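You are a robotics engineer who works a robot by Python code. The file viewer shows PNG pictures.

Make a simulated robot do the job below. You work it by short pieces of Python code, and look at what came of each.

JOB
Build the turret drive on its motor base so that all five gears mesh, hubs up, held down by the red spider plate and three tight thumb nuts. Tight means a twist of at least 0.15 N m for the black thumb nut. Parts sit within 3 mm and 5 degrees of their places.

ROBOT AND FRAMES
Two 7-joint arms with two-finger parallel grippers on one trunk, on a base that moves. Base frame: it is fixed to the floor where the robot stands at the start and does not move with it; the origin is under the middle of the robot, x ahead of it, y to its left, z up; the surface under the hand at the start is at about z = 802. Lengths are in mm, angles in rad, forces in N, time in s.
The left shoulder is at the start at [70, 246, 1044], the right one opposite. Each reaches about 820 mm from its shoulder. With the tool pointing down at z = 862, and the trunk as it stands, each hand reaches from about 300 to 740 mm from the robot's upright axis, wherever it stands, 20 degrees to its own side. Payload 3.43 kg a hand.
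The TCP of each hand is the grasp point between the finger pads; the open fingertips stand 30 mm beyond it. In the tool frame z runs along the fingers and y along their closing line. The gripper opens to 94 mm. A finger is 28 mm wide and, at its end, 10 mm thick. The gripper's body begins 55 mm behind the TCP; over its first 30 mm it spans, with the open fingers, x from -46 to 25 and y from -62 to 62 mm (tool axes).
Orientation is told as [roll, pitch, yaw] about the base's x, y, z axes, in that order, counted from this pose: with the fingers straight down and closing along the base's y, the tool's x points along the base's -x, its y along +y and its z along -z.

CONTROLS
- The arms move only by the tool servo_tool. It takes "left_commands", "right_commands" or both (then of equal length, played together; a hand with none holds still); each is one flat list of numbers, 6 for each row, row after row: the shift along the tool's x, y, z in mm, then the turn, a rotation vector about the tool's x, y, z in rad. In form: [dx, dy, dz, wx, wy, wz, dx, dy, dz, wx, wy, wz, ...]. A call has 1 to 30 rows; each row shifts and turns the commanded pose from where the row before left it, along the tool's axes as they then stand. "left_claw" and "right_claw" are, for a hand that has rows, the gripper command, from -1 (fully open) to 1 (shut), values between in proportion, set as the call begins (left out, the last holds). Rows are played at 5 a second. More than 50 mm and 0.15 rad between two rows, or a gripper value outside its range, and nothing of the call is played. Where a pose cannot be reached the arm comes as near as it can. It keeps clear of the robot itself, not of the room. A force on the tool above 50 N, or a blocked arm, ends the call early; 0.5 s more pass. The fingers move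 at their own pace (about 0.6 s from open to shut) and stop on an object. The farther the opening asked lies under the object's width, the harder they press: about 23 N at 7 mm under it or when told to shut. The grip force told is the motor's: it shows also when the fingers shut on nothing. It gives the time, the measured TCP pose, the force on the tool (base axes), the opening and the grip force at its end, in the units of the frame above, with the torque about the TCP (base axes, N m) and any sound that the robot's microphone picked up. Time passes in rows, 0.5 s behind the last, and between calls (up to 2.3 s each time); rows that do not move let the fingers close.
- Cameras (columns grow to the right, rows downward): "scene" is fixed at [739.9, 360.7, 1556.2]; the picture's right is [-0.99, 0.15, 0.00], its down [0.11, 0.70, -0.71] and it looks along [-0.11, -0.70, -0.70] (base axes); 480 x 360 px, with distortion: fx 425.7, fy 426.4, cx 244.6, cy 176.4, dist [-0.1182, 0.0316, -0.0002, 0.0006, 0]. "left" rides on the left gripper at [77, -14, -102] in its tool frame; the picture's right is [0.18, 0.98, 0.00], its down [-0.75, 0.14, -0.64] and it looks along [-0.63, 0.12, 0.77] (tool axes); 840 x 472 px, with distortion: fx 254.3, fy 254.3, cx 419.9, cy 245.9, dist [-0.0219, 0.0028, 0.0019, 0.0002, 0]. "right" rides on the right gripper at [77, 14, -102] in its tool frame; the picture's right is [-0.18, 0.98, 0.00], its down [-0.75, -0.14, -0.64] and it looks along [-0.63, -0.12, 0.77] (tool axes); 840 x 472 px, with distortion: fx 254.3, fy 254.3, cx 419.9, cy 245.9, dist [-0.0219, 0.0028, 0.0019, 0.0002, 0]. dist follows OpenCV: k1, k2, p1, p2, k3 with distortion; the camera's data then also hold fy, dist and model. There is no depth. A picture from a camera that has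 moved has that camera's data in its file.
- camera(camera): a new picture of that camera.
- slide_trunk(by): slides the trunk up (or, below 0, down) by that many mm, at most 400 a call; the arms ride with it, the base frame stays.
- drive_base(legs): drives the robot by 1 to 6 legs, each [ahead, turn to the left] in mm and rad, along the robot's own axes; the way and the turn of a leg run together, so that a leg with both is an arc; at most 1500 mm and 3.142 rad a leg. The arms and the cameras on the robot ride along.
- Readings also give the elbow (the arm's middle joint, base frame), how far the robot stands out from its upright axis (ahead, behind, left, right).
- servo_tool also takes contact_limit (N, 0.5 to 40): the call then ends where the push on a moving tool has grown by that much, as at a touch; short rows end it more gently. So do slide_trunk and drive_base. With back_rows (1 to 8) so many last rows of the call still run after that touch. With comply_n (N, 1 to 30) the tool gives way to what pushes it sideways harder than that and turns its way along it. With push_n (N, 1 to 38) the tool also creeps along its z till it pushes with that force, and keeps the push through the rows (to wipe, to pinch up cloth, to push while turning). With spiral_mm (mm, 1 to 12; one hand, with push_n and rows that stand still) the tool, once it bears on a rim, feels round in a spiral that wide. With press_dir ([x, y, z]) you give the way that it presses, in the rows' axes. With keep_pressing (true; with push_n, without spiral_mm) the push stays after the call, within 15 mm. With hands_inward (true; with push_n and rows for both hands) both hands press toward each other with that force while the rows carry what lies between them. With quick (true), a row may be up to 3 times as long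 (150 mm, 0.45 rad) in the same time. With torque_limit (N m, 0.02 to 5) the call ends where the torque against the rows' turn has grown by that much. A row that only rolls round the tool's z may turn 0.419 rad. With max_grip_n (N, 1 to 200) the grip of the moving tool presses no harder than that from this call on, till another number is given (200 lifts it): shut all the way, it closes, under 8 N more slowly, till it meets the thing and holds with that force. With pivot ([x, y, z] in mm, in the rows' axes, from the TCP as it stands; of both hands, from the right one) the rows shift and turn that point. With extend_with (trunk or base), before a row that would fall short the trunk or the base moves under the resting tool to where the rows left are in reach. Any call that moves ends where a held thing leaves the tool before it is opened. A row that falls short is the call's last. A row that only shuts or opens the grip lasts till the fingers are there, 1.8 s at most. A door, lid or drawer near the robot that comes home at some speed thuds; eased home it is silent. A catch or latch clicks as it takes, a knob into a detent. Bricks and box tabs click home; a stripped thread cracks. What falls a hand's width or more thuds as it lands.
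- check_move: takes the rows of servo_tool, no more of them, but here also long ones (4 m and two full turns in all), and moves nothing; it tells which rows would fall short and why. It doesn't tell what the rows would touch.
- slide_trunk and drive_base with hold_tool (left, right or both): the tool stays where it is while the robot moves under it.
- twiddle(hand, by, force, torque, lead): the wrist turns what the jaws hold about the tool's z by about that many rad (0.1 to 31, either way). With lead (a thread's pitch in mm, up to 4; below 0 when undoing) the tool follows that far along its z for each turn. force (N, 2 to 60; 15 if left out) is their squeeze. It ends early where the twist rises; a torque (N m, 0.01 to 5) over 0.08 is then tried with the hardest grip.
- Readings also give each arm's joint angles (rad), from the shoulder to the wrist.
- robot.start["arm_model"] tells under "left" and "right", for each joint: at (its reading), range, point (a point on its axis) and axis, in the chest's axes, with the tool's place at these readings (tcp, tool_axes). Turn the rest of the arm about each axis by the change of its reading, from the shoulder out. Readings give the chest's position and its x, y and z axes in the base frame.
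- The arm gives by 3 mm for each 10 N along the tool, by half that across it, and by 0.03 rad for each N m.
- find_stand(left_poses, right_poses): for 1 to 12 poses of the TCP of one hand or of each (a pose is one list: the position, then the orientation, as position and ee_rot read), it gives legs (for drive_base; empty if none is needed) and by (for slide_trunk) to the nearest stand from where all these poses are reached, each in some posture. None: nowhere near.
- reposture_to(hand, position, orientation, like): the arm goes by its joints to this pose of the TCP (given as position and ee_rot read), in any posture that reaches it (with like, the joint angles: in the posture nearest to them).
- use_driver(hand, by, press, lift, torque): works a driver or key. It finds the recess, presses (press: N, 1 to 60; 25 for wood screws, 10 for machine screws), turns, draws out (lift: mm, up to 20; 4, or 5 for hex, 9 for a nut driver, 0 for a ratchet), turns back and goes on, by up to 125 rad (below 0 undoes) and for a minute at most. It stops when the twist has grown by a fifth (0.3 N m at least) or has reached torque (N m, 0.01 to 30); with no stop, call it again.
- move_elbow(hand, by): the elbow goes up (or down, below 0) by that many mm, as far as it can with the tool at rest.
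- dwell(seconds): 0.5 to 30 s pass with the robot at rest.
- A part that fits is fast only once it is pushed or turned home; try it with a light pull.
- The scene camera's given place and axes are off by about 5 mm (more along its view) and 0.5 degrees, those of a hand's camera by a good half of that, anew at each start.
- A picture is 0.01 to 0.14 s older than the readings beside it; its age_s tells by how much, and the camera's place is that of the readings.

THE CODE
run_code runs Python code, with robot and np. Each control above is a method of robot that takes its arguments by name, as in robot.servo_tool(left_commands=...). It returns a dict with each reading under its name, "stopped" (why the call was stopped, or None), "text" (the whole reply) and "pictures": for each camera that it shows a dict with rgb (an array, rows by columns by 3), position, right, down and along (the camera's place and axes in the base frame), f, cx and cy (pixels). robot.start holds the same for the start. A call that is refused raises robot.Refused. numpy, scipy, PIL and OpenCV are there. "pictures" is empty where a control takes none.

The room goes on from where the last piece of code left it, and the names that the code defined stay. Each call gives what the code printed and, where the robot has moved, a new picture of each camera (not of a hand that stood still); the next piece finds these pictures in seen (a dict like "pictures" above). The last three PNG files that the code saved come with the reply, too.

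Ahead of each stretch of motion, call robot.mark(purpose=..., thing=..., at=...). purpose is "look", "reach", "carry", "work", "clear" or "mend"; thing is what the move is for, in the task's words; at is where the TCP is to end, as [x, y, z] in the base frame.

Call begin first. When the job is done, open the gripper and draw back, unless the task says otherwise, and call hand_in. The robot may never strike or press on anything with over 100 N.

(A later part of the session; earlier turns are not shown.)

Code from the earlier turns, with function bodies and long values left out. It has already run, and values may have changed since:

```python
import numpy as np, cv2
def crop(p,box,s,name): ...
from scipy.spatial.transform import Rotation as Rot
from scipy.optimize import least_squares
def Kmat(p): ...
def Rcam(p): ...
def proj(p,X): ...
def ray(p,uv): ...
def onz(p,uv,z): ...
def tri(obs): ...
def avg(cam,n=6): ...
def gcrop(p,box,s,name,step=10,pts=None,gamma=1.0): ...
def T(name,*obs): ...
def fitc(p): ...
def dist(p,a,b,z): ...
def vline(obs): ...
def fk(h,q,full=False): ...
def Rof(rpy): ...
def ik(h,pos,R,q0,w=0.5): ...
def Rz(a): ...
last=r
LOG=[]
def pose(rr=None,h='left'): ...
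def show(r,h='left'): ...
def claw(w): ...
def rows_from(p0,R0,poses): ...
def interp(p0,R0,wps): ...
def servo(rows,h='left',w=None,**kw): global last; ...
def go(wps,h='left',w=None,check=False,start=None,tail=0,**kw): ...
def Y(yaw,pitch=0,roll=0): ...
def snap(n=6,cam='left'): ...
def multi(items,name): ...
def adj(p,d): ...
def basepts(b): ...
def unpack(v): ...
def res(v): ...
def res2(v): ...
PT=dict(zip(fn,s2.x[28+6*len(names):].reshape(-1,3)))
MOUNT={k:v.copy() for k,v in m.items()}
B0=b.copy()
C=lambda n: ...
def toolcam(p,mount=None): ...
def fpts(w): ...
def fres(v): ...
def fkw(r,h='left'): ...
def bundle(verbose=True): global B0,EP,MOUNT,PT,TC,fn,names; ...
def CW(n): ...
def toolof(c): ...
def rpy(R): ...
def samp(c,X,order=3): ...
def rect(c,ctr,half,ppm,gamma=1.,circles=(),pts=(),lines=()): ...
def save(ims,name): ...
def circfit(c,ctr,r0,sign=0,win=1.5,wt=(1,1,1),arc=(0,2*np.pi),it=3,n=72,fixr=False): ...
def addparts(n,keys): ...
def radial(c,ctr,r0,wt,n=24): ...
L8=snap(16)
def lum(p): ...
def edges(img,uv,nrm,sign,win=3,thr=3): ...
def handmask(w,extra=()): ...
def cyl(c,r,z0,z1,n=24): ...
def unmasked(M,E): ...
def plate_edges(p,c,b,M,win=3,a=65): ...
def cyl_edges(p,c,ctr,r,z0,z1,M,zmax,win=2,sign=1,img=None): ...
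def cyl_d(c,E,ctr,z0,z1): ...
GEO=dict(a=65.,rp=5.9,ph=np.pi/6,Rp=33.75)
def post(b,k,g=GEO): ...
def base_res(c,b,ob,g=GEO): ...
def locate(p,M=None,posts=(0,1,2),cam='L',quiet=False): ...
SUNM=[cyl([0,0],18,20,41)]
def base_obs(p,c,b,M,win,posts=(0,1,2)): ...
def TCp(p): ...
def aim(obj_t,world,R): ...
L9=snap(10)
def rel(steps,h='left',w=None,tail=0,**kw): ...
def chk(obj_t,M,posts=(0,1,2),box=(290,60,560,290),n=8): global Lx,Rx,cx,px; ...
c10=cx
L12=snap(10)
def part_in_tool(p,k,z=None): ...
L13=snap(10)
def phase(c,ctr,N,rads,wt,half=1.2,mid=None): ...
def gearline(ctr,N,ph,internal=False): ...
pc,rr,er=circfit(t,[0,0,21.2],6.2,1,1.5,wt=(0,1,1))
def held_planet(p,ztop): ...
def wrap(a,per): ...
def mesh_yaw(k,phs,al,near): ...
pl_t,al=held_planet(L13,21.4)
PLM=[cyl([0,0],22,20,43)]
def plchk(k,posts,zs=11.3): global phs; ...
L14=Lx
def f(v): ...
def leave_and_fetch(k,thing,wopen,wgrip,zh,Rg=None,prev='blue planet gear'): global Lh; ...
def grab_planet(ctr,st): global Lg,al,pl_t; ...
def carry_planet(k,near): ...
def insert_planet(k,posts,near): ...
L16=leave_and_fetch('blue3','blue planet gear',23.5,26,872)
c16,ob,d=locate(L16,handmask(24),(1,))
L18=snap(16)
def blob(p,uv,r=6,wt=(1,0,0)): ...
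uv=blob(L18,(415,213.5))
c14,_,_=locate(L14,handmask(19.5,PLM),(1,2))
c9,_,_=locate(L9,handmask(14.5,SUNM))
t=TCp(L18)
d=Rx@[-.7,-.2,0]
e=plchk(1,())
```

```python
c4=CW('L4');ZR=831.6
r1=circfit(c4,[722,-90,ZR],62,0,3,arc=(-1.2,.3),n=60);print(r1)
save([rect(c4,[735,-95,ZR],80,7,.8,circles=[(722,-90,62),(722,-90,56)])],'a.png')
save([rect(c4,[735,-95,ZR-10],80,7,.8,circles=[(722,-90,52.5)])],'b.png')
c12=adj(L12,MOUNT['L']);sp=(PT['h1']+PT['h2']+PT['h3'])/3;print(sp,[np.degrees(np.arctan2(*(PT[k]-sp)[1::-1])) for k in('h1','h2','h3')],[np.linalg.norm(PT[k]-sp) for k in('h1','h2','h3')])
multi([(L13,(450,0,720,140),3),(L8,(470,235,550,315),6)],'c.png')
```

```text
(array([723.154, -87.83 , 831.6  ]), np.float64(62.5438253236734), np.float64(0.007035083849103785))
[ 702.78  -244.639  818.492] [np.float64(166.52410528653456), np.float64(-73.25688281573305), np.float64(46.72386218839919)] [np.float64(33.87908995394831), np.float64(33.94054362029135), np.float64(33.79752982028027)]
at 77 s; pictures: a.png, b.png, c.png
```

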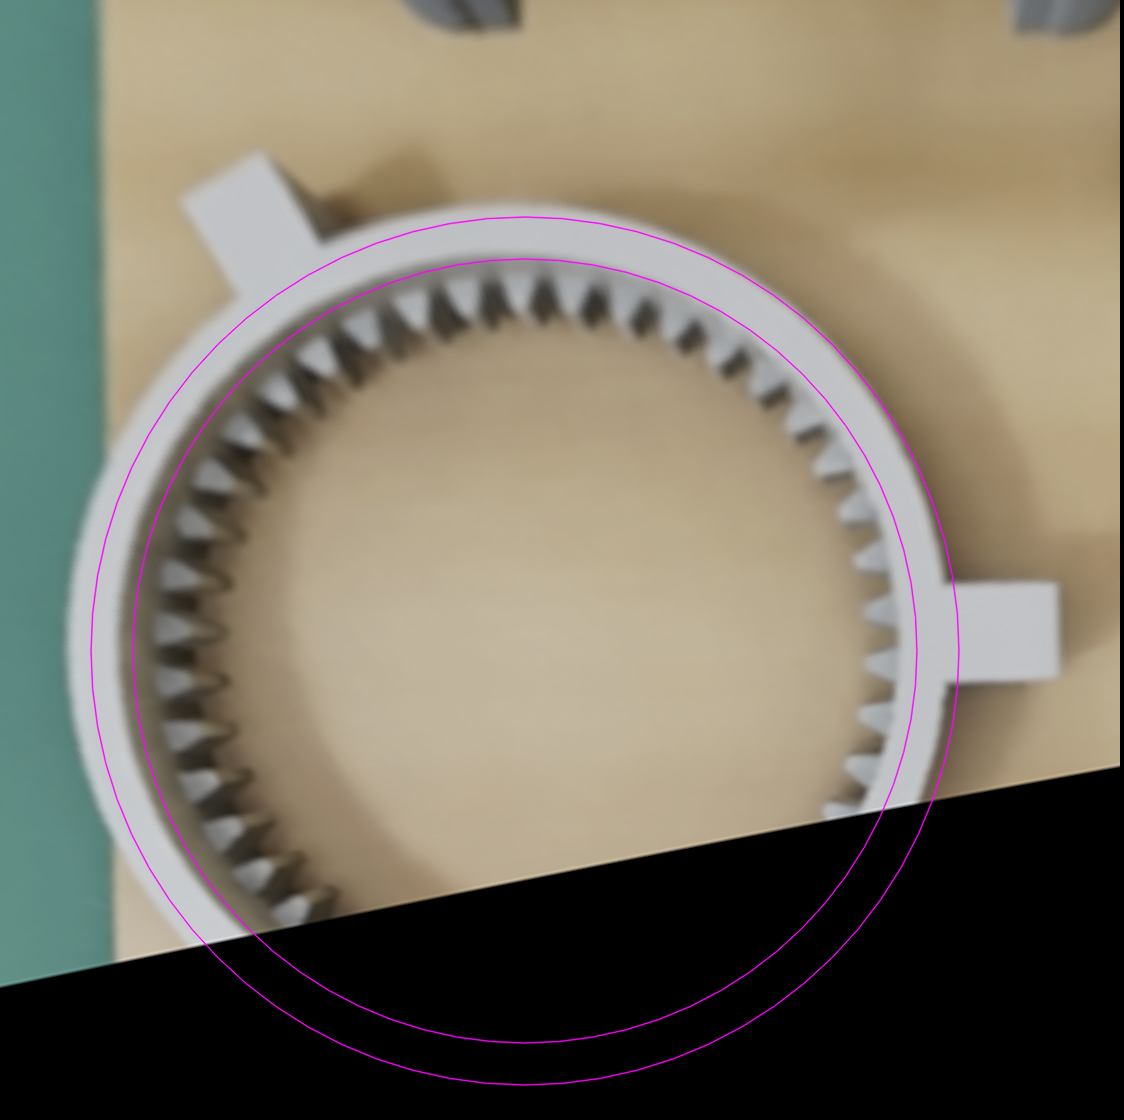

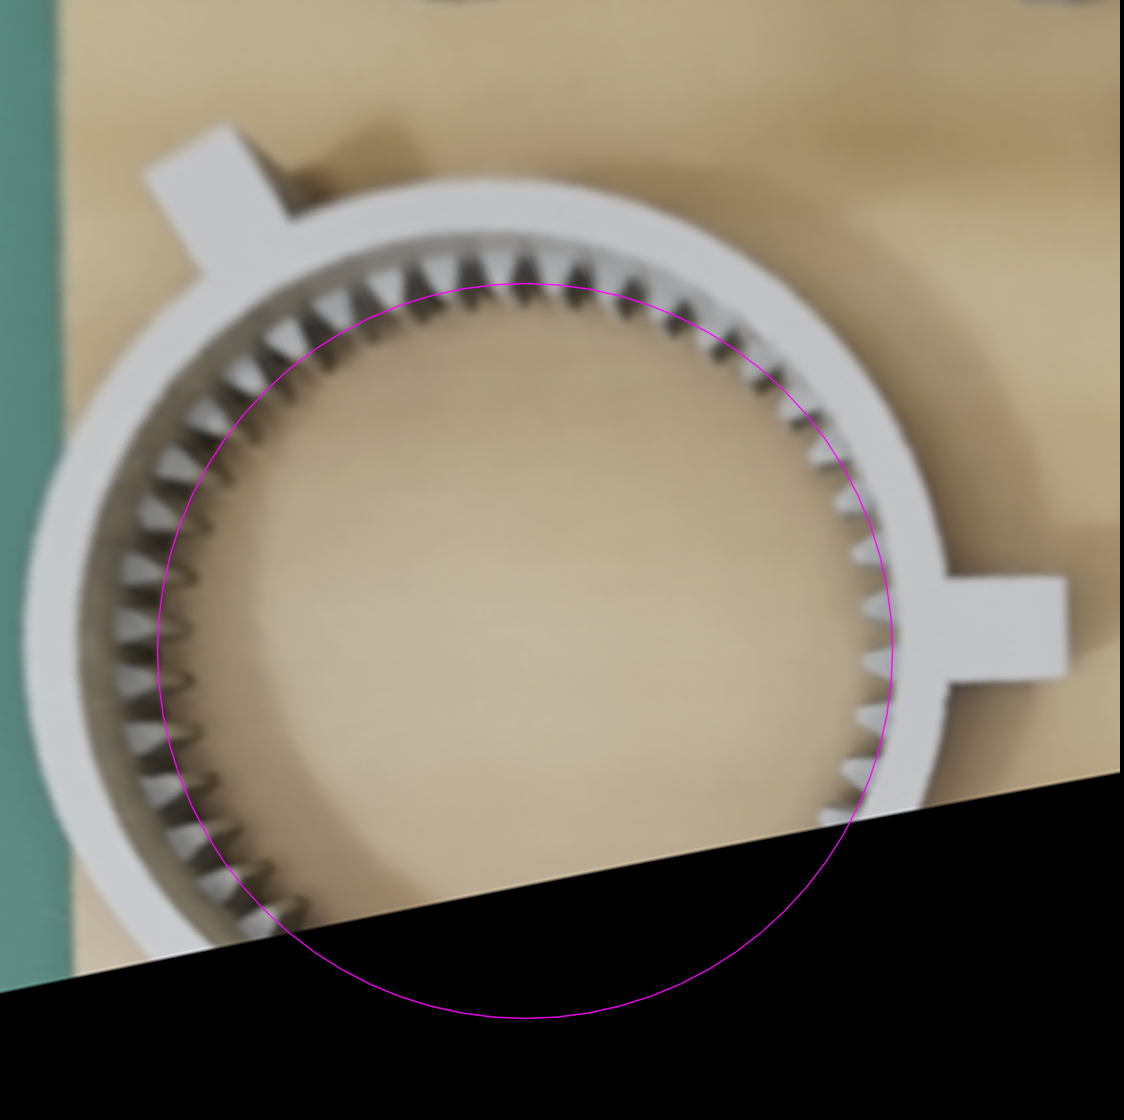

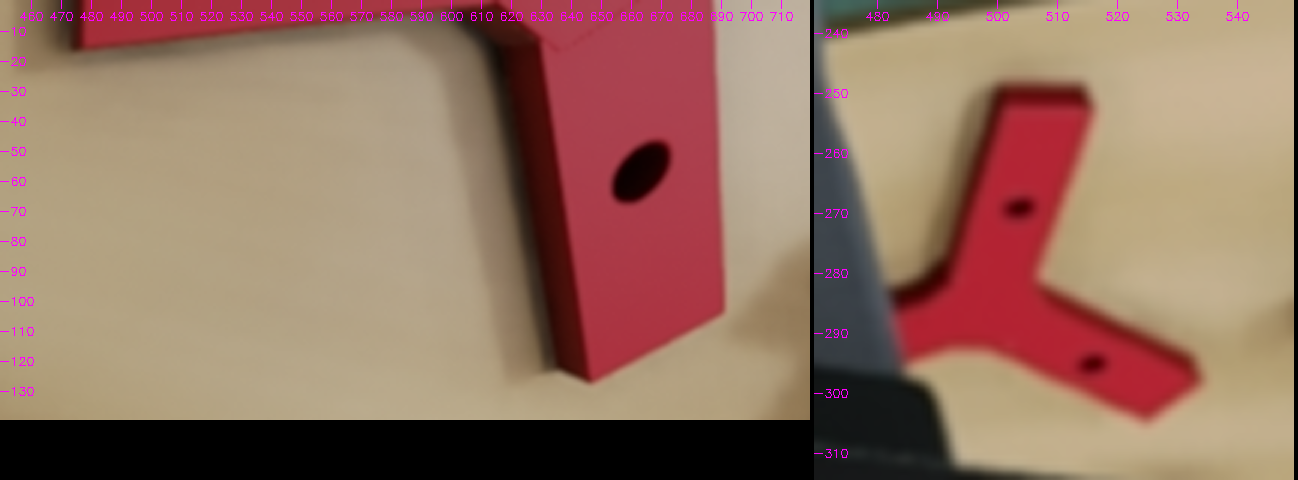

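```python
RC=np.array([723.6,-87.6,831.6]);la=np.radians(31)
tg=RC+Rz(la)@[78.5,0,42]
robot.mark(purpose='clear',thing='blue planet gear',at=(px+[0,0,45]).round().tolist())
rel([((0,0,1),0,1),((0,0,2),0,1),((0,0,44),0,2)],w=25)
L19=snap(8);c19,ob,d=locate(L19,handmask(25),())
phase(c19,post(B0,1)+[0,0,11.3],15,(17.5,18.5,19.5,20),(-1.5,.5,1),.8)
st=toolof(c19)
wps=[(st[0]+[45,15,8],Y(-.2)),((700,-140,935),Y(.35)),(tg+[-5,-5,14],Y(la),30),(tg,Y(la),9)]
go(wps,start=st,check=True)
robot.mark(purpose='reach',thing='grey ring gear',at=tg.round().tolist())
go(wps,start=st,w=24,tail=1)
print(last['left_joint angles'])
L20=snap(10);c=adj(L20,MOUNT['L'])
def ringfit(c,ctr,mid,half=1.75,win=2.5,gap=.42):
    ctr=np.array(ctr,float);th=mid+np.r_[np.linspace(-half,-gap,40),np.linspace(gap,half,40)];R2=np.array([62.6,55.6])
    for w_ in(win,1.,.8):
        P=[]
        for j in(0,1):
            rr=R2[j]+np.arange(-w_,w_+.01,.05)
            X=np.stack([ctr[0]+np.outer(np.cos(th),rr),ctr[1]+np.outer(np.sin(th),rr),np.full((len(th),len(rr)),ctr[2])],-1)
            g=np.linalg.norm(np.gradient(samp(c,X.reshape(-1,3)).reshape(len(th),len(rr),3),axis=1),axis=2);k=g.argmax(1)
            Q=X[np.arange(len(th)),k];P.append(Q[(proj(c,Q)[:,1]>3)&(k>0)&(k<len(rr)-1)&(g.max(1)>.8),:2])
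        s=least_squares(lambda v:np.r_[np.linalg.norm(P[0]-v[:2],axis=1)-v[2],np.linalg.norm(P[1]-v[:2],axis=1)-v[3]],np.r_[ctr[:2],R2],loss='cauchy',f_scale=.15)
        ctr[:2]=s.x[:2];R2=s.x[2:]
    print('ring',ctr,R2,np.median(abs(s.fun)).round(3),len(P[0]),len(P[1]));return ctr,R2
rc,R2=ringfit(c,RC,la);st=toolof(c);print(st[0],rpy(st[1]))
def lug(rc,a): return [rc+Rz(a)@[x,y,0] for x,y in((62,-7),(78.6,-7),(78.6,7),(62,7))]
save([rect(c,rc+[15,10,0],80,7,.8,circles=[(*rc[:2],R2[0]),(*rc[:2],R2[1])],lines=[lug(rc,la)])],'a.png')
save([rect(c19,B0[:3]+[0,0,11.3],65,6,.8)],'b.png')
```

```text
t 78.5 pos [471.8, -293.7, 950.9] rot [0.004, -0.002, -0.29] F [0.8, -0.1, 0.0] T [0.05, -0.02, 0.0] w 24.9 g 0.1 stop None
   | left joints allow a turn about the tool's z of: [6.109, -1.571]
locate [-0.394  0.01   1.562  0.004 -0.     0.   ] n [6, 12, 23, 21] med 0.35
phase deg [3.6 3.5 3.3 3. ] amp [29.8 30.7 28.4 25.4]
15 every row is in reach
t 82.1 pos [791.3, -47.8, 876.1] rot [-0.007, -0.008, 0.537] F [-0.3, -0.3, -0.9] T [0.0, 0.03, -0.01] w 24.9 g 0.2 stop None
   | left joints allow a turn about the tool's z of: [5.061, -0.873]
[2.677, 1.569, 0.524, 1.703, -0.915, -1.981, 2.1]
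ring [724.082 -88.506 831.6  ] [63.151 56.109] 0.054 74 74
[792.748 -46.638 877.452] [-0.007 -0.007  0.537]
at 82 s; pictures: scene, left, a.png, b.png
```

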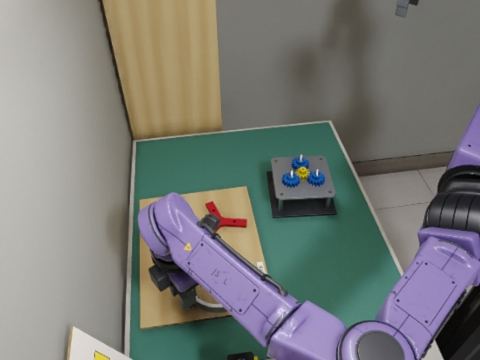

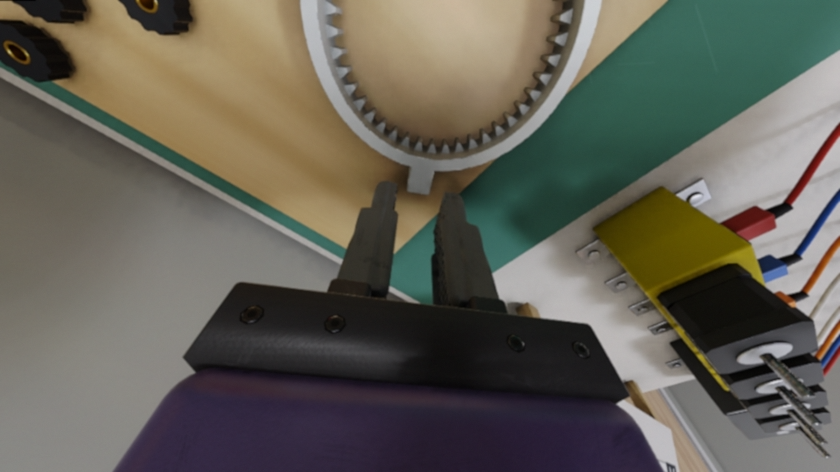

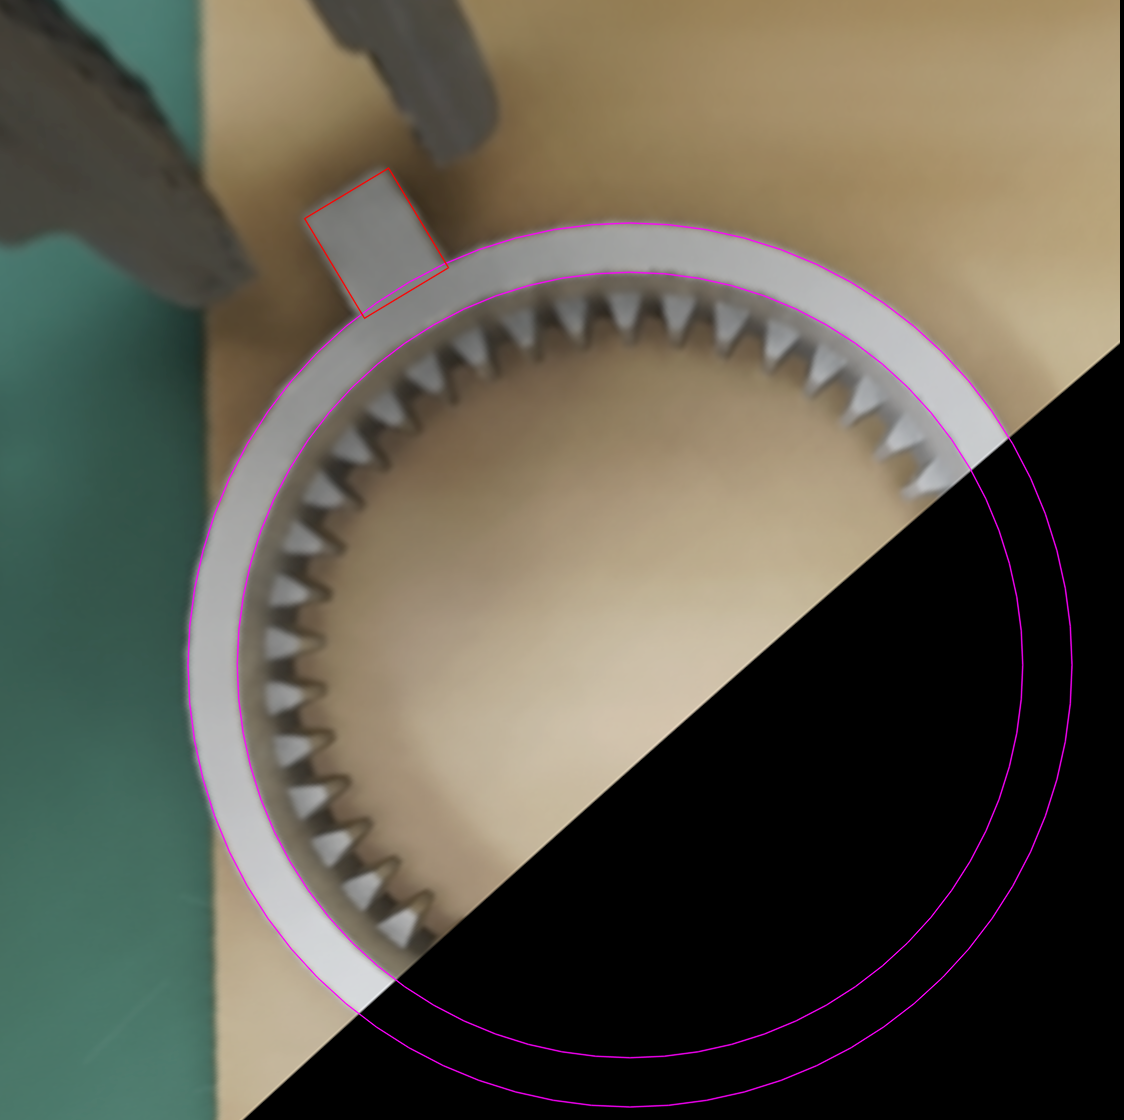

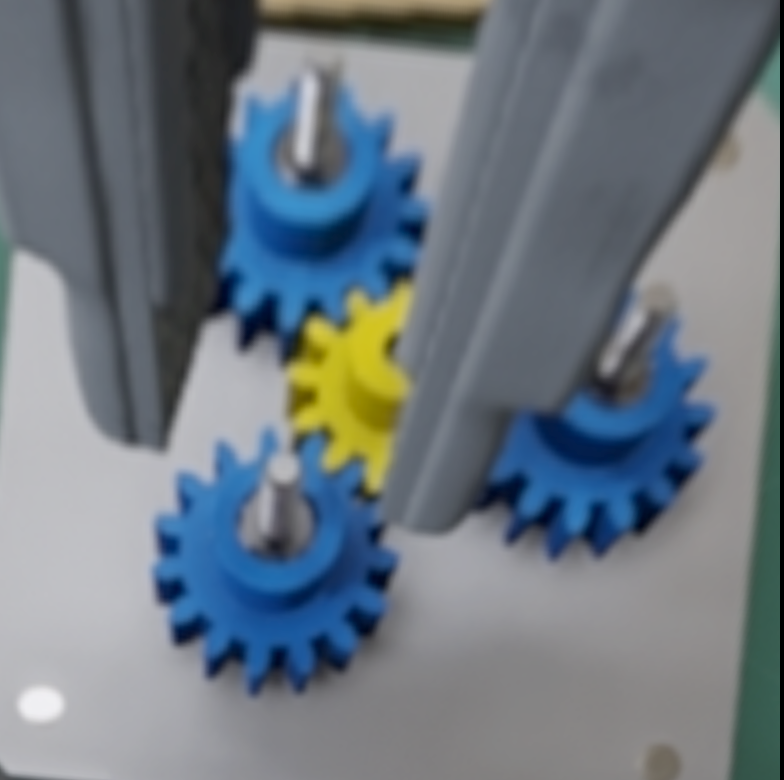

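```python
print(last['left_elbow'],last['chest position'])
c20=c
print('shaft tip',tri([(c20,(808,396)),(C('R0') if 0 else CW('R0'),(798,265)),(CW('L0'),(452,237))]))
print('motor boss',tri([(c20,(762,353)),(CW('R0'),(785,257)),(CW('L0'),(451.5,229.5))]))
print('plug',tri([(c20,(772,213)),(CW('R0'),(764,208)),(CW('L0'),(456,182))]))
A=np.array(last['chest axes']).T
print([(A@x+last['chest position']).round().tolist() for x in fk('left',last['left_joint angles'],True)[2]])
gcrop(seen['scene'],(120,170,480,360),3.5,'a.png',step=20)
```

```text
[561.3, 198.9, 1047.4] [115.1, -112.9, 1045.9]
shaft tip (array([706.024, 120.253, 929.533]), [array([-0.9, -5. ]), array([0.1, 2.7]), array([ 0.9, -1.2])])
motor boss (array([706.368, 121.408, 909.215]), [array([ 0.4, -3. ]), array([-0.4,  1.9]), array([ 0.9, -0.8])])
plug (array([650.571, 119.427, 843.297]), [array([-1.3, -0. ]), array([0.4, 0.4]), array([-0. , -0.5])])
[[289.0, -36.0, 1046.0], [338.0, 14.0, 1046.0], [399.0, 76.0, 1046.0], [562.0, 199.0, 1048.0], [651.0, 133.0, 1055.0], [790.0, -46.0, 1068.0], [791.0, -46.0, 1013.0]]
at 82 s; pictures: a.png
```

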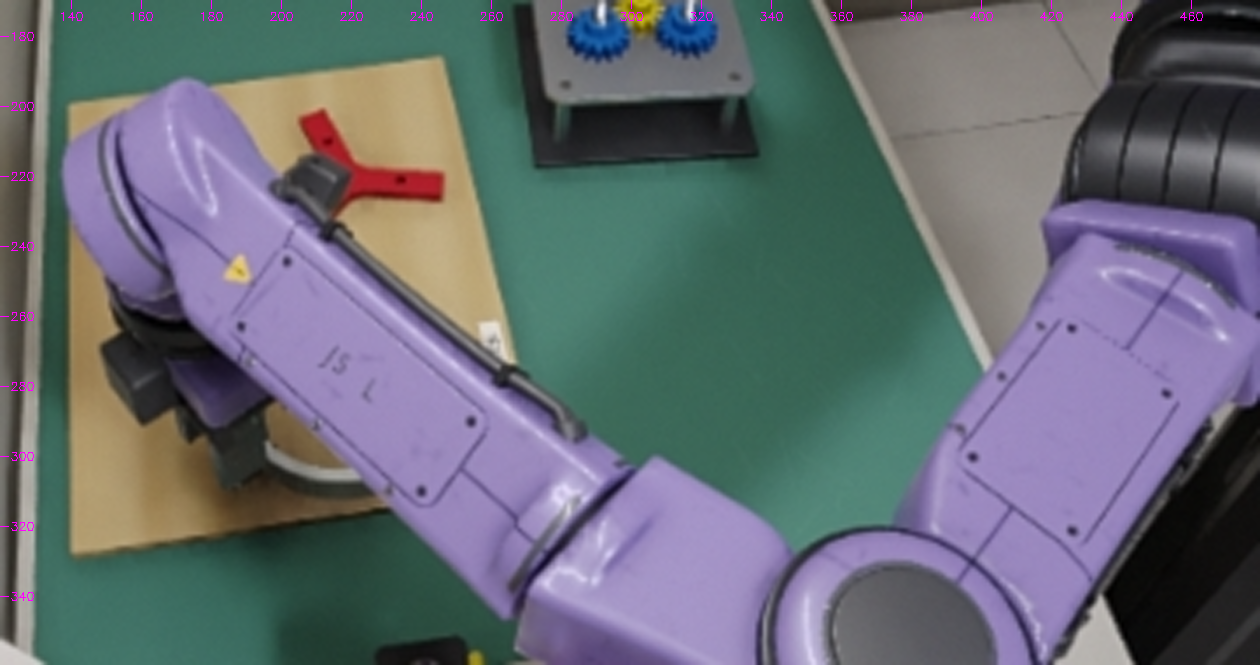

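```python
robot.mark(purpose='reach',thing='grey ring gear',at=[791,-48,846])
last=robot.move_elbow(hand='left',by=130);LOG.append(last);show(last);print(last['left_elbow'],last['left_joint angles'])
L21=snap(10);c=adj(L21,MOUNT['L'])
rc,R2=ringfit(c,RC,la);st=toolof(c);print(st[0],rpy(st[1]))
# height from the ring's known size
k=(62.6+55.625)/R2.sum();zr=c['position'][2]-(c['position'][2]-RC[2])*k;print('ring top by size',zr)
rc,R2=ringfit(c,np.r_[rc[:2],zr],la)
phr=phase(c,rc-[0,0,10],42,(52,53,54),(-.5,0,1),1.5,la);print(np.degrees(la+wrap(phr+np.pi/42-la,np.pi/21)))
la2=la+wrap(phr+np.pi/42-la,np.pi/21)
save([rect(c,rc+[30,20,0],55,6,.8,circles=[(*rc[:2],R2[0]),(*rc[:2],R2[1])],lines=[lug(rc,la2)]),rect(c,rc+[20,10,-10],55,6,.8,lines=[gearline(rc,42,phr,True)])],'a.png')
```

```text
t 82.5 pos [791.3, -47.9, 876.2] rot [-0.007, -0.008, 0.537] F [0.2, -0.1, -0.2] T [0.03, -0.01, -0.01] w 24.9 g 0.1 stop None
   | left hand out of reach, approached as far as the arm can: row 1
[561.3, 198.9, 1047.4] [2.677, 1.569, 0.524, 1.703, -0.916, -1.981, 2.1]
ring [723.974 -88.479 831.6  ] [63.179 56.137] 0.055 74 74
[792.724 -46.714 877.509] [-0.008 -0.008  0.537]
ring top by size 832.9091871109171
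ring [724.039 -88.556 832.909] [62.6   55.626] 0.053 74 74
phase deg [1.4 1.4 1.4] amp [12.8 12.8 11.4]
31.396333411417626
at 83 s; pictures: scene, a.png
```

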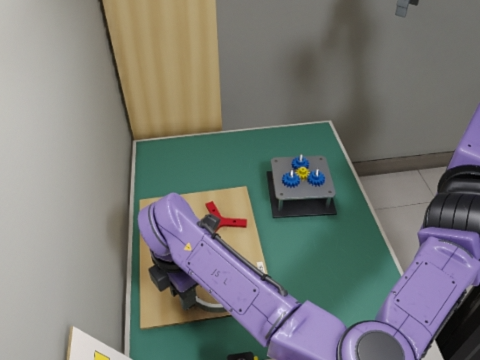

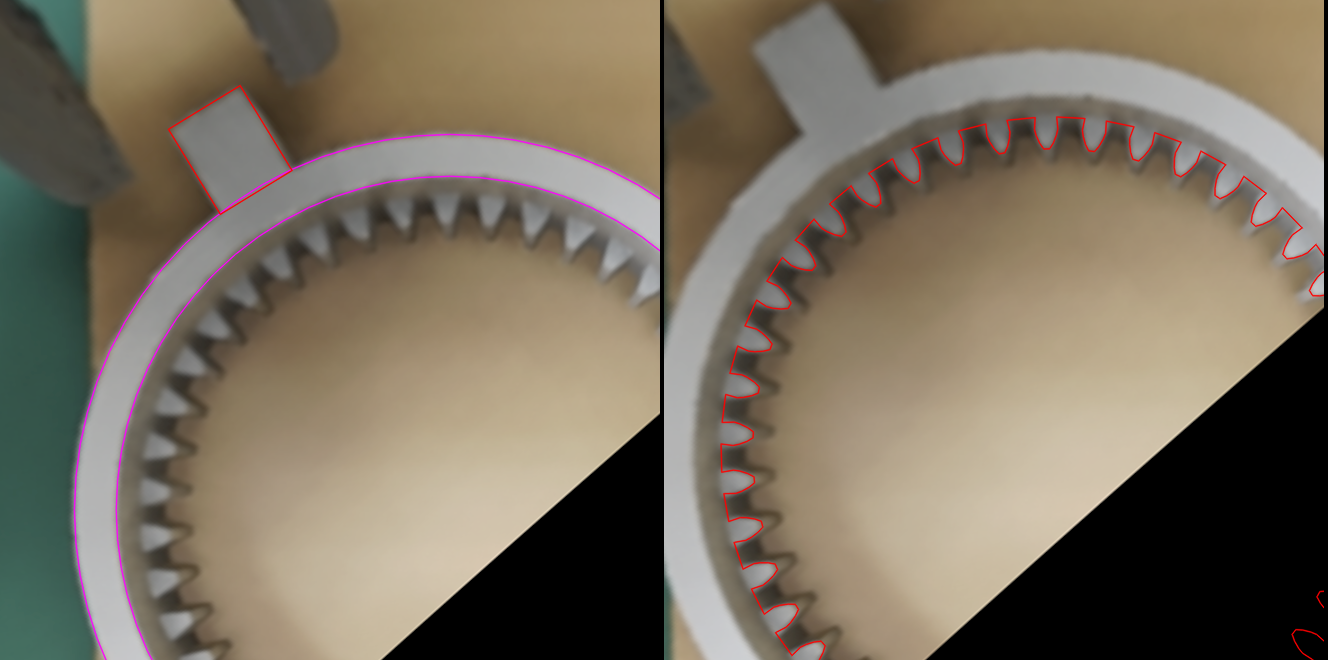

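```python
Rg=Y(la2);tg=rc+Rz(la2)@[78.5,0,14]
wps=[(tg+[0,0,22],Rg,5),(tg,Rg,5)]
go(wps,start=st,check=True)
go(wps,start=st,contact_limit=4,tail=1);print(last['left_elbow'],last['left_joint angles'])
L22=snap(8);c=adj(L22,MOUNT['L']);rc2,R2=ringfit(c,rc,la);st2=toolof(c);print(st2[0],rpy(st2[1]),st2[1].T@(rc2-st2[0]))
gcrop(L22,(340,120,500,260),7,'a.png',gamma=.7)
```

```text
7 every row is in reach
t 84.4 pos [790.0, -46.8, 848.4] rot [0.003, 0.004, 0.552] F [-0.3, -0.6, 0.1] T [0.0, -0.03, 0.0] w 24.9 g 0.0 stop None
   | left joints allow a turn about the tool's z of: [5.061, -0.873]
[563.4, 199.5, 1047.6] [2.637, 1.567, 0.485, 1.703, -0.963, -1.888, 2.066]
ring [722.991 -89.237 832.909] [62.126 55.221] 0.051 73 74
[789.195 -47.013 848.331] [0.002 0.004 0.551] [78.452 -1.327 15.718]
at 84 s; pictures: scene, left, a.png
```

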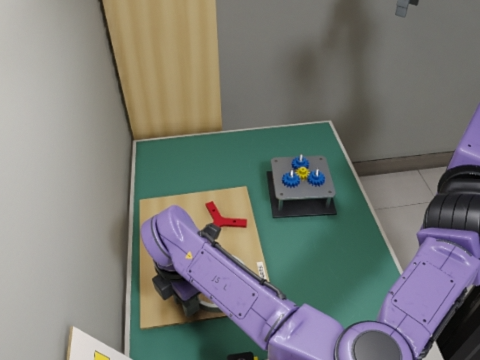

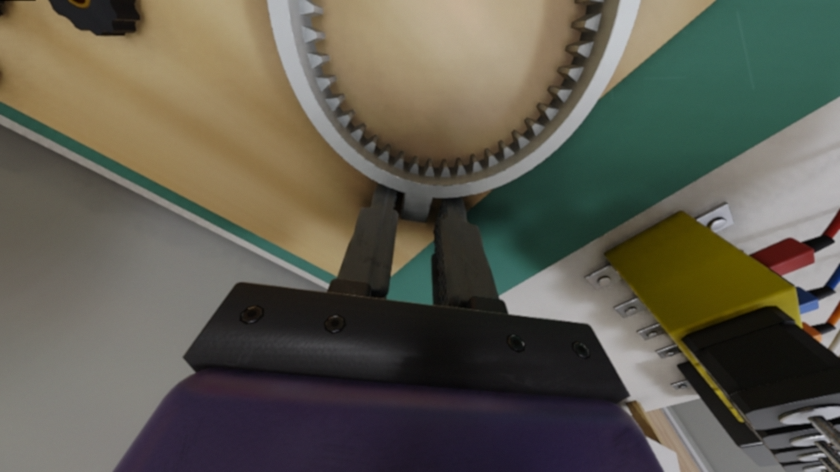

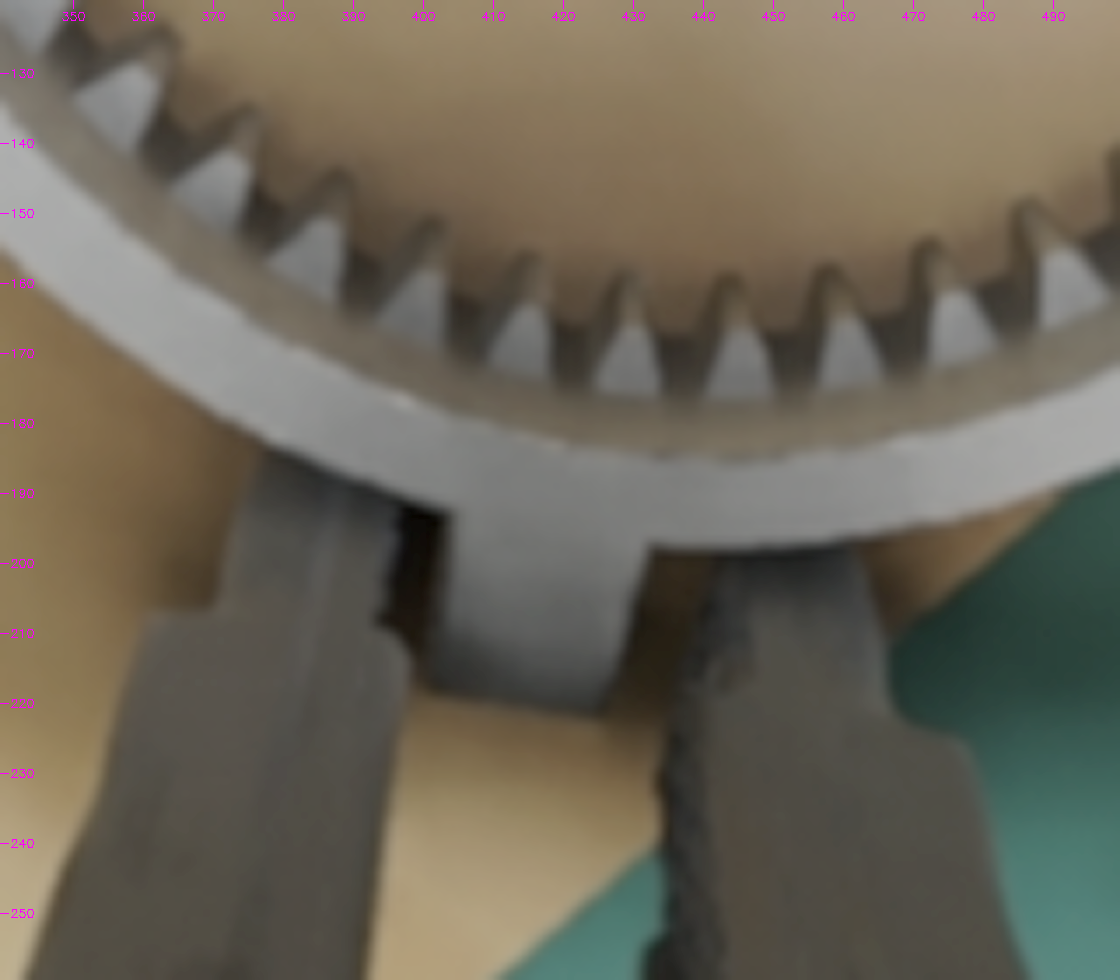

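```python
servo([0,-.8,.5,0,0,0]+[0]*12,w=0)
L23=snap(8)
def ring3d(p,x0,half=1.75,gap=.42,quiet=False):
    "ring pose in the tool frame: x,y,z of top centre, tilt rx, ry"
    t=TCp(p);v=np.array(x0,float);th=np.pi+np.r_[np.linspace(-half,-gap,50),np.linspace(gap,half,50)]
    def frame(v):
        R=Rot.from_rotvec([v[3],v[4],0]).as_matrix();q=dict(t);q['position']=R.T@(t['position']-v[:3]);q['right'],q['down'],q['along']=Rcam(t)@R;return q
    for w_ in(2.,1.,.7):
        q=frame(v);E=[]
        for r0 in RR:
            rr=r0+np.arange(-w_,w_+.01,.04)
            X=np.stack([np.outer(np.cos(th),rr),np.outer(np.sin(th),rr),np.zeros((len(th),len(rr)))],-1)
            g=np.linalg.norm(np.gradient(samp(q,X.reshape(-1,3)).reshape(len(th),len(rr),3),axis=1),axis=2);k=g.argmax(1)
            uv=proj(q,X[np.arange(len(th)),k]);E.append(uv[(uv[:,1]>3)&(k>0)&(k<len(rr)-1)&(g.max(1)>.6)])
        f=lambda v:np.concatenate([np.linalg.norm(onz(frame(v),e_,0)[:,:2],axis=1)-r0 for e_,r0 in zip(E,RR)])
        s=least_squares(f,v,loss='cauchy',f_scale=.12,x_scale=[1,1,1,.01,.01]);v=s.x
    if not quiet: print('ring in tool',v,np.median(abs(s.fun)).round(3),[len(e_) for e_ in E])
    return v,frame(v)
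RR=(62.6,55.625)
rv0,q=ring3d(L23,[78.5,-.3,16,0,0]);alr=phase(q,np.array([0,0,10.]),42,(52,53,54),(-.5,0,1),1.5,np.pi)
st=pose()
robot.mark(purpose='carry',thing='grey ring gear',at=[562,-358,945])
wps=[(st[0]+[0,0,28],Y(la2),14),(st[0]+[-12,-30,70],Y(la2-.1),30),((720,-180,955),Y(.05),35)]
go(wps,check=True)
go(wps,tail=1);print(last['left_elbow'],last['left_joint angles'])
L24=snap(8);rv,q=ring3d(L24,rv0)
d=np.abs(L24['rgb'].astype(int)-L23['rgb']).astype(np.uint8)
multi([(L23,(250,0,660,240),1.6,dict(step=40)),(L24,(250,0,660,240),1.6,dict(step=40))],'a.png')
```

```text
t 85.4 pos [790.0, -46.8, 848.3] rot [0.001, 0.006, 0.55] F [1.6, 0.3, 2.8] T [0.09, 0.0, 0.01] w 13.6 g 23.0 stop None
   | left_mean force: [0.14, 0.25, 2.57]
   | right_mean force: [-0.16, -0.35, 0.18]
   | left joints allow a turn about the tool's z of: [5.061, -0.873]
ring in tool [78.484 -0.783 16.609 -0.01  -0.004] 0.054 [92, 93]
phase deg [3.8 3.8 3.8] amp [12.3 12.1 11. ]
8 every row is in reach
t 87.7 pos [719.6, -179.8, 954.7] rot [0.002, -0.005, 0.054] F [0.1, 0.3, -1.8] T [0.02, -0.08, 0.0] w 13.6 g 23.4 stop None
   | left joints allow a turn about the tool's z of: [5.236, -2.443]
[587.7, 128.4, 1139.7] [2.515, 1.155, 0.723, 1.785, -0.637, -1.883, 1.906]
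ring in tool [78.296 -0.595 16.547 -0.007  0.007] 0.061 [90, 92]
at 88 s; pictures: scene, left, a.png
```

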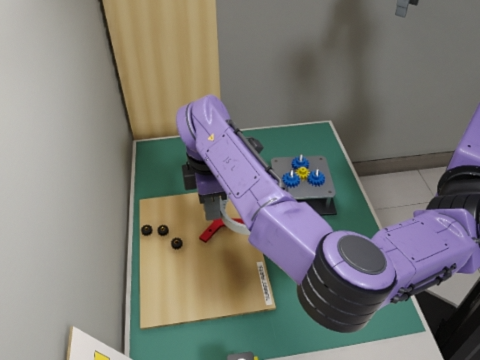

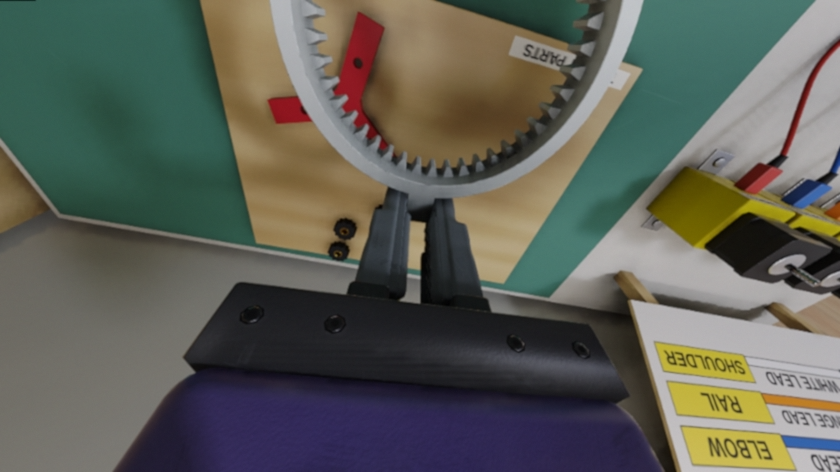

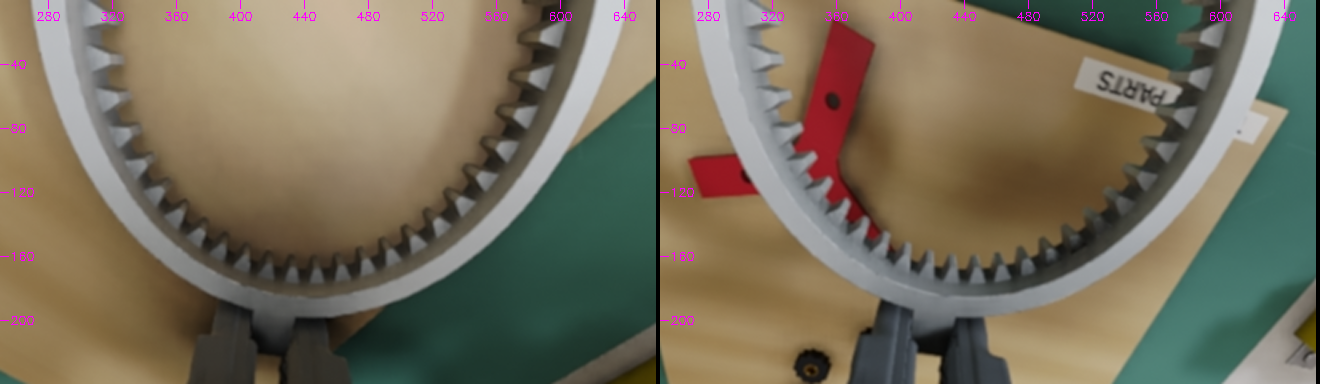

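```python
def ring_yaw(phps,alr,near):
    o=[]
    for k,ph in phps.items():
        psi=B0[3]+GEO['ph']+k*2*np.pi/3
        o.append(near+wrap(psi+(ph-psi)*15/42+np.pi/42-np.pi+alr-near,np.pi/21))
    print('ring yaws',np.array(o));return np.mean(o)
yw=ring_yaw({0:np.radians(3.3)},alr,-.62);ring_t=np.array([78.35,-.6,16.55+21.3])
Rg=Y(yw);tg=aim(ring_t,B0[:3]+[0,0,32],Rg)
wps=[((630,-290,962),Y(-.35),38),(tg+[6,7,27],Rg,32),(tg+[0,0,17],Rg,15),(tg,Rg,9)]
go(wps,check=True)
go(wps,tail=2);print(last['left_elbow'],last['left_joint angles'])
def ringmask():
    M=handmask(13.6)
    for a in np.arange(0,2*np.pi,.1):
        X=[[78.4+r_*np.cos(b),-.6+r_*np.sin(b),z] for r_ in(48,64.5) for b in(a,a+.11) for z in(16,38)]
        cv2.fillConvexPoly(M,cv2.convexHull(proj(TC,X).astype(np.int32)),1)
    return M
RM=ringmask()
chk(ring_t,RM,(),box=(260,0,640,220))
```

```text
ring yaws [-0.61]
10 every row is in reach
t 90.2 pos [563.6, -358.8, 929.5] rot [-0.006, -0.002, -0.617] F [0.4, 0.7, -0.2] T [-0.03, -0.07, -0.01] w 13.6 g 22.9 stop None
   | left_mean force: [0.16, 0.02, -0.75]
   | right_mean force: [-0.59, -0.13, -0.17]
   | left joints allow a turn about the tool's z of: [5.411, -2.443]
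[592.6, -28.6, 1180.0] [2.203, 0.625, 1.028, 1.778, -0.62, -1.609, 1.602]
locate [0. 0. 0. 0. 0. 0.] n [0, 0, 0, 0] med 0.0
tool [ 562.508 -358.346  928.603] [-0.004 -0.002 -0.617] obj rel base [-0.242 -1.71  29.285]
at 90 s; pictures: scene, left, a.png
```

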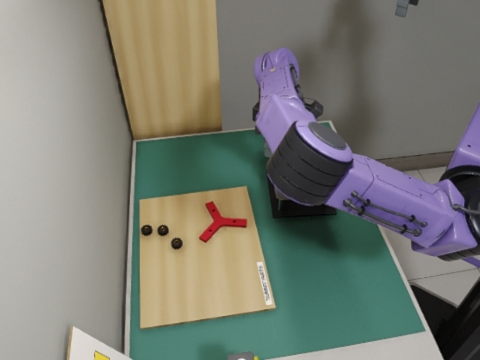

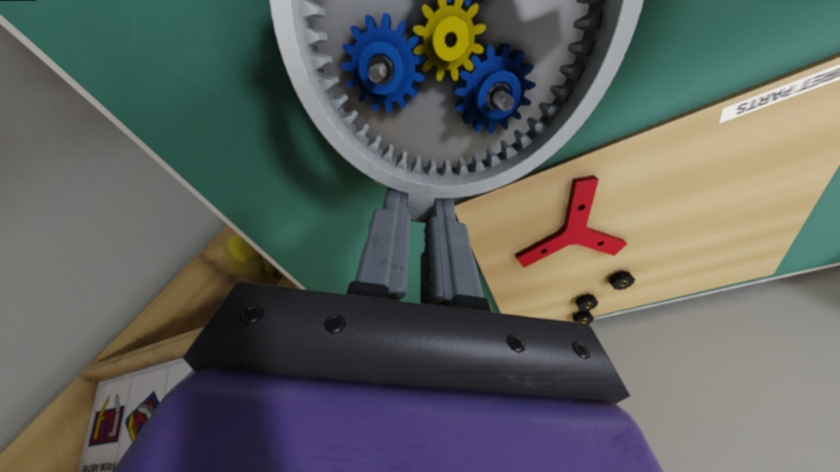

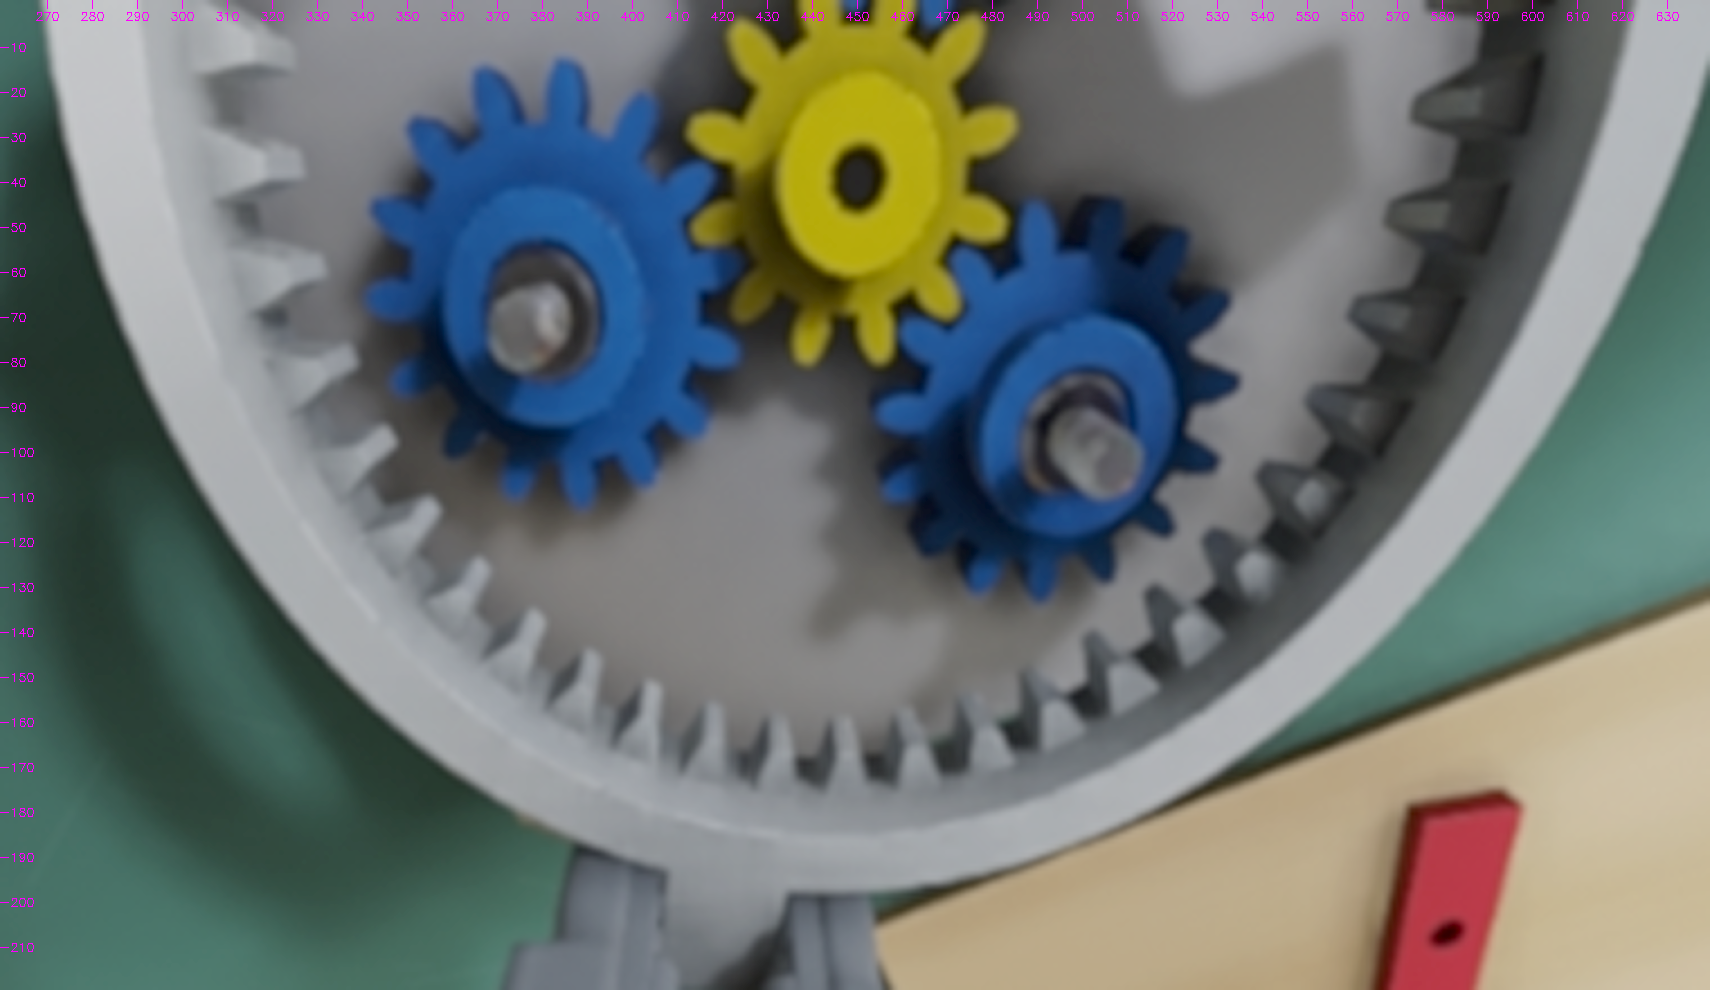

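```python
def locate_gears(p):
    d=np.zeros(6);tg=[B0[:3]+[0,0,21.3],post(B0,0)+[0,0,21.3],post(B0,2)+[0,0,21.3]]
    for win in(2.2,.8):
        c=adj(p,MOUNT['L']+d);uv=[]
        f0=circfit(c,tg[0],2.7,1,win,wt=(1,1,0),fixr=win>1);off=f0[0]-tg[0];fs=[f0]+[circfit(c,t_+off,6.3,1,min(win,1.5),wt=(-1,0,1)) for t_ in tg[1:]]
        uv=proj(c,[f_[0] for f_ in fs])
        s=least_squares(lambda d:np.r_[((proj(adj(p,MOUNT['L']+d),tg)-uv)/.4).ravel(),d/[1.5,1.5,1.5,.002,.002,.002]],d,x_scale=[1,1,1,.003,.003,.003]);d=s.x
    print('gears',d,s.fun[:6].round(1),[(round(f_[1],2),round(f_[2],2)) for f_ in fs]);return adj(p,MOUNT['L']+d)
def ringchk():
    global Lx,cx,px,Rx,rv,alr,ring_t,yw,er
    Lx=snap(8);cx=locate_gears(Lx);px,Rx=toolof(cx)
    rv,q=ring3d(Lx,rv0);ring_t=rv[:3]+[0,0,21.3]
    ph={k:phase(cx,post(B0,k)+[0,0,11.3],15,(18,19,20),(-1,0,1),2.6) for k in(0,2)}
    yw=ring_yaw(ph,alr,-.62);er=px+Rx@ring_t-B0[:3];print('tool',px,rpy(Rx),'ERR',er,'yaw err',rpy(Rx)[2]-yw)
    ring_ph=rpy(Rx)[2]+np.pi-alr
    save([rect(cx,B0[:3]+[12,-10,11.3],52,10,.8,lines=[gearline(post(B0,k),15,ph[k]) for k in ph]+[gearline(B0[:3]+er,42,ring_ph,True)])],'a.png')
    save([rect(q,[-25,0,10],60,7,.8,lines=[gearline([0,0],42,alr,True)],circles=[(0,0,RR[0])])],'b.png')
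ringchk()
```

```text
gears [ 0.07  -0.695  0.8    0.     0.    -0.001] [ 0.2  0.4 -0.1 -0.9 -0.2  0.4] [(np.float64(2.64), np.float64(0.0)), (np.float64(6.5), np.float64(0.09)), (np.float64(6.19), np.float64(0.09))]
ring in tool [79.332 -0.22  16.162  0.009 -0.023] 0.057 [92, 87]
phase deg [3.8 3.8 3.8] amp [26.7 28.6 28.2]
phase deg [3.6 3.6 3.6] amp [31.3 30.2 25.6]
ring yaws [-0.607 -0.608]
tool [ 562.533 -358.237  927.537] [-0.004 -0.002 -0.616] ERR [-0.837 -0.773 28.608] yaw err -0.008272726525694662
at 90 s; pictures: a.png, b.png
```

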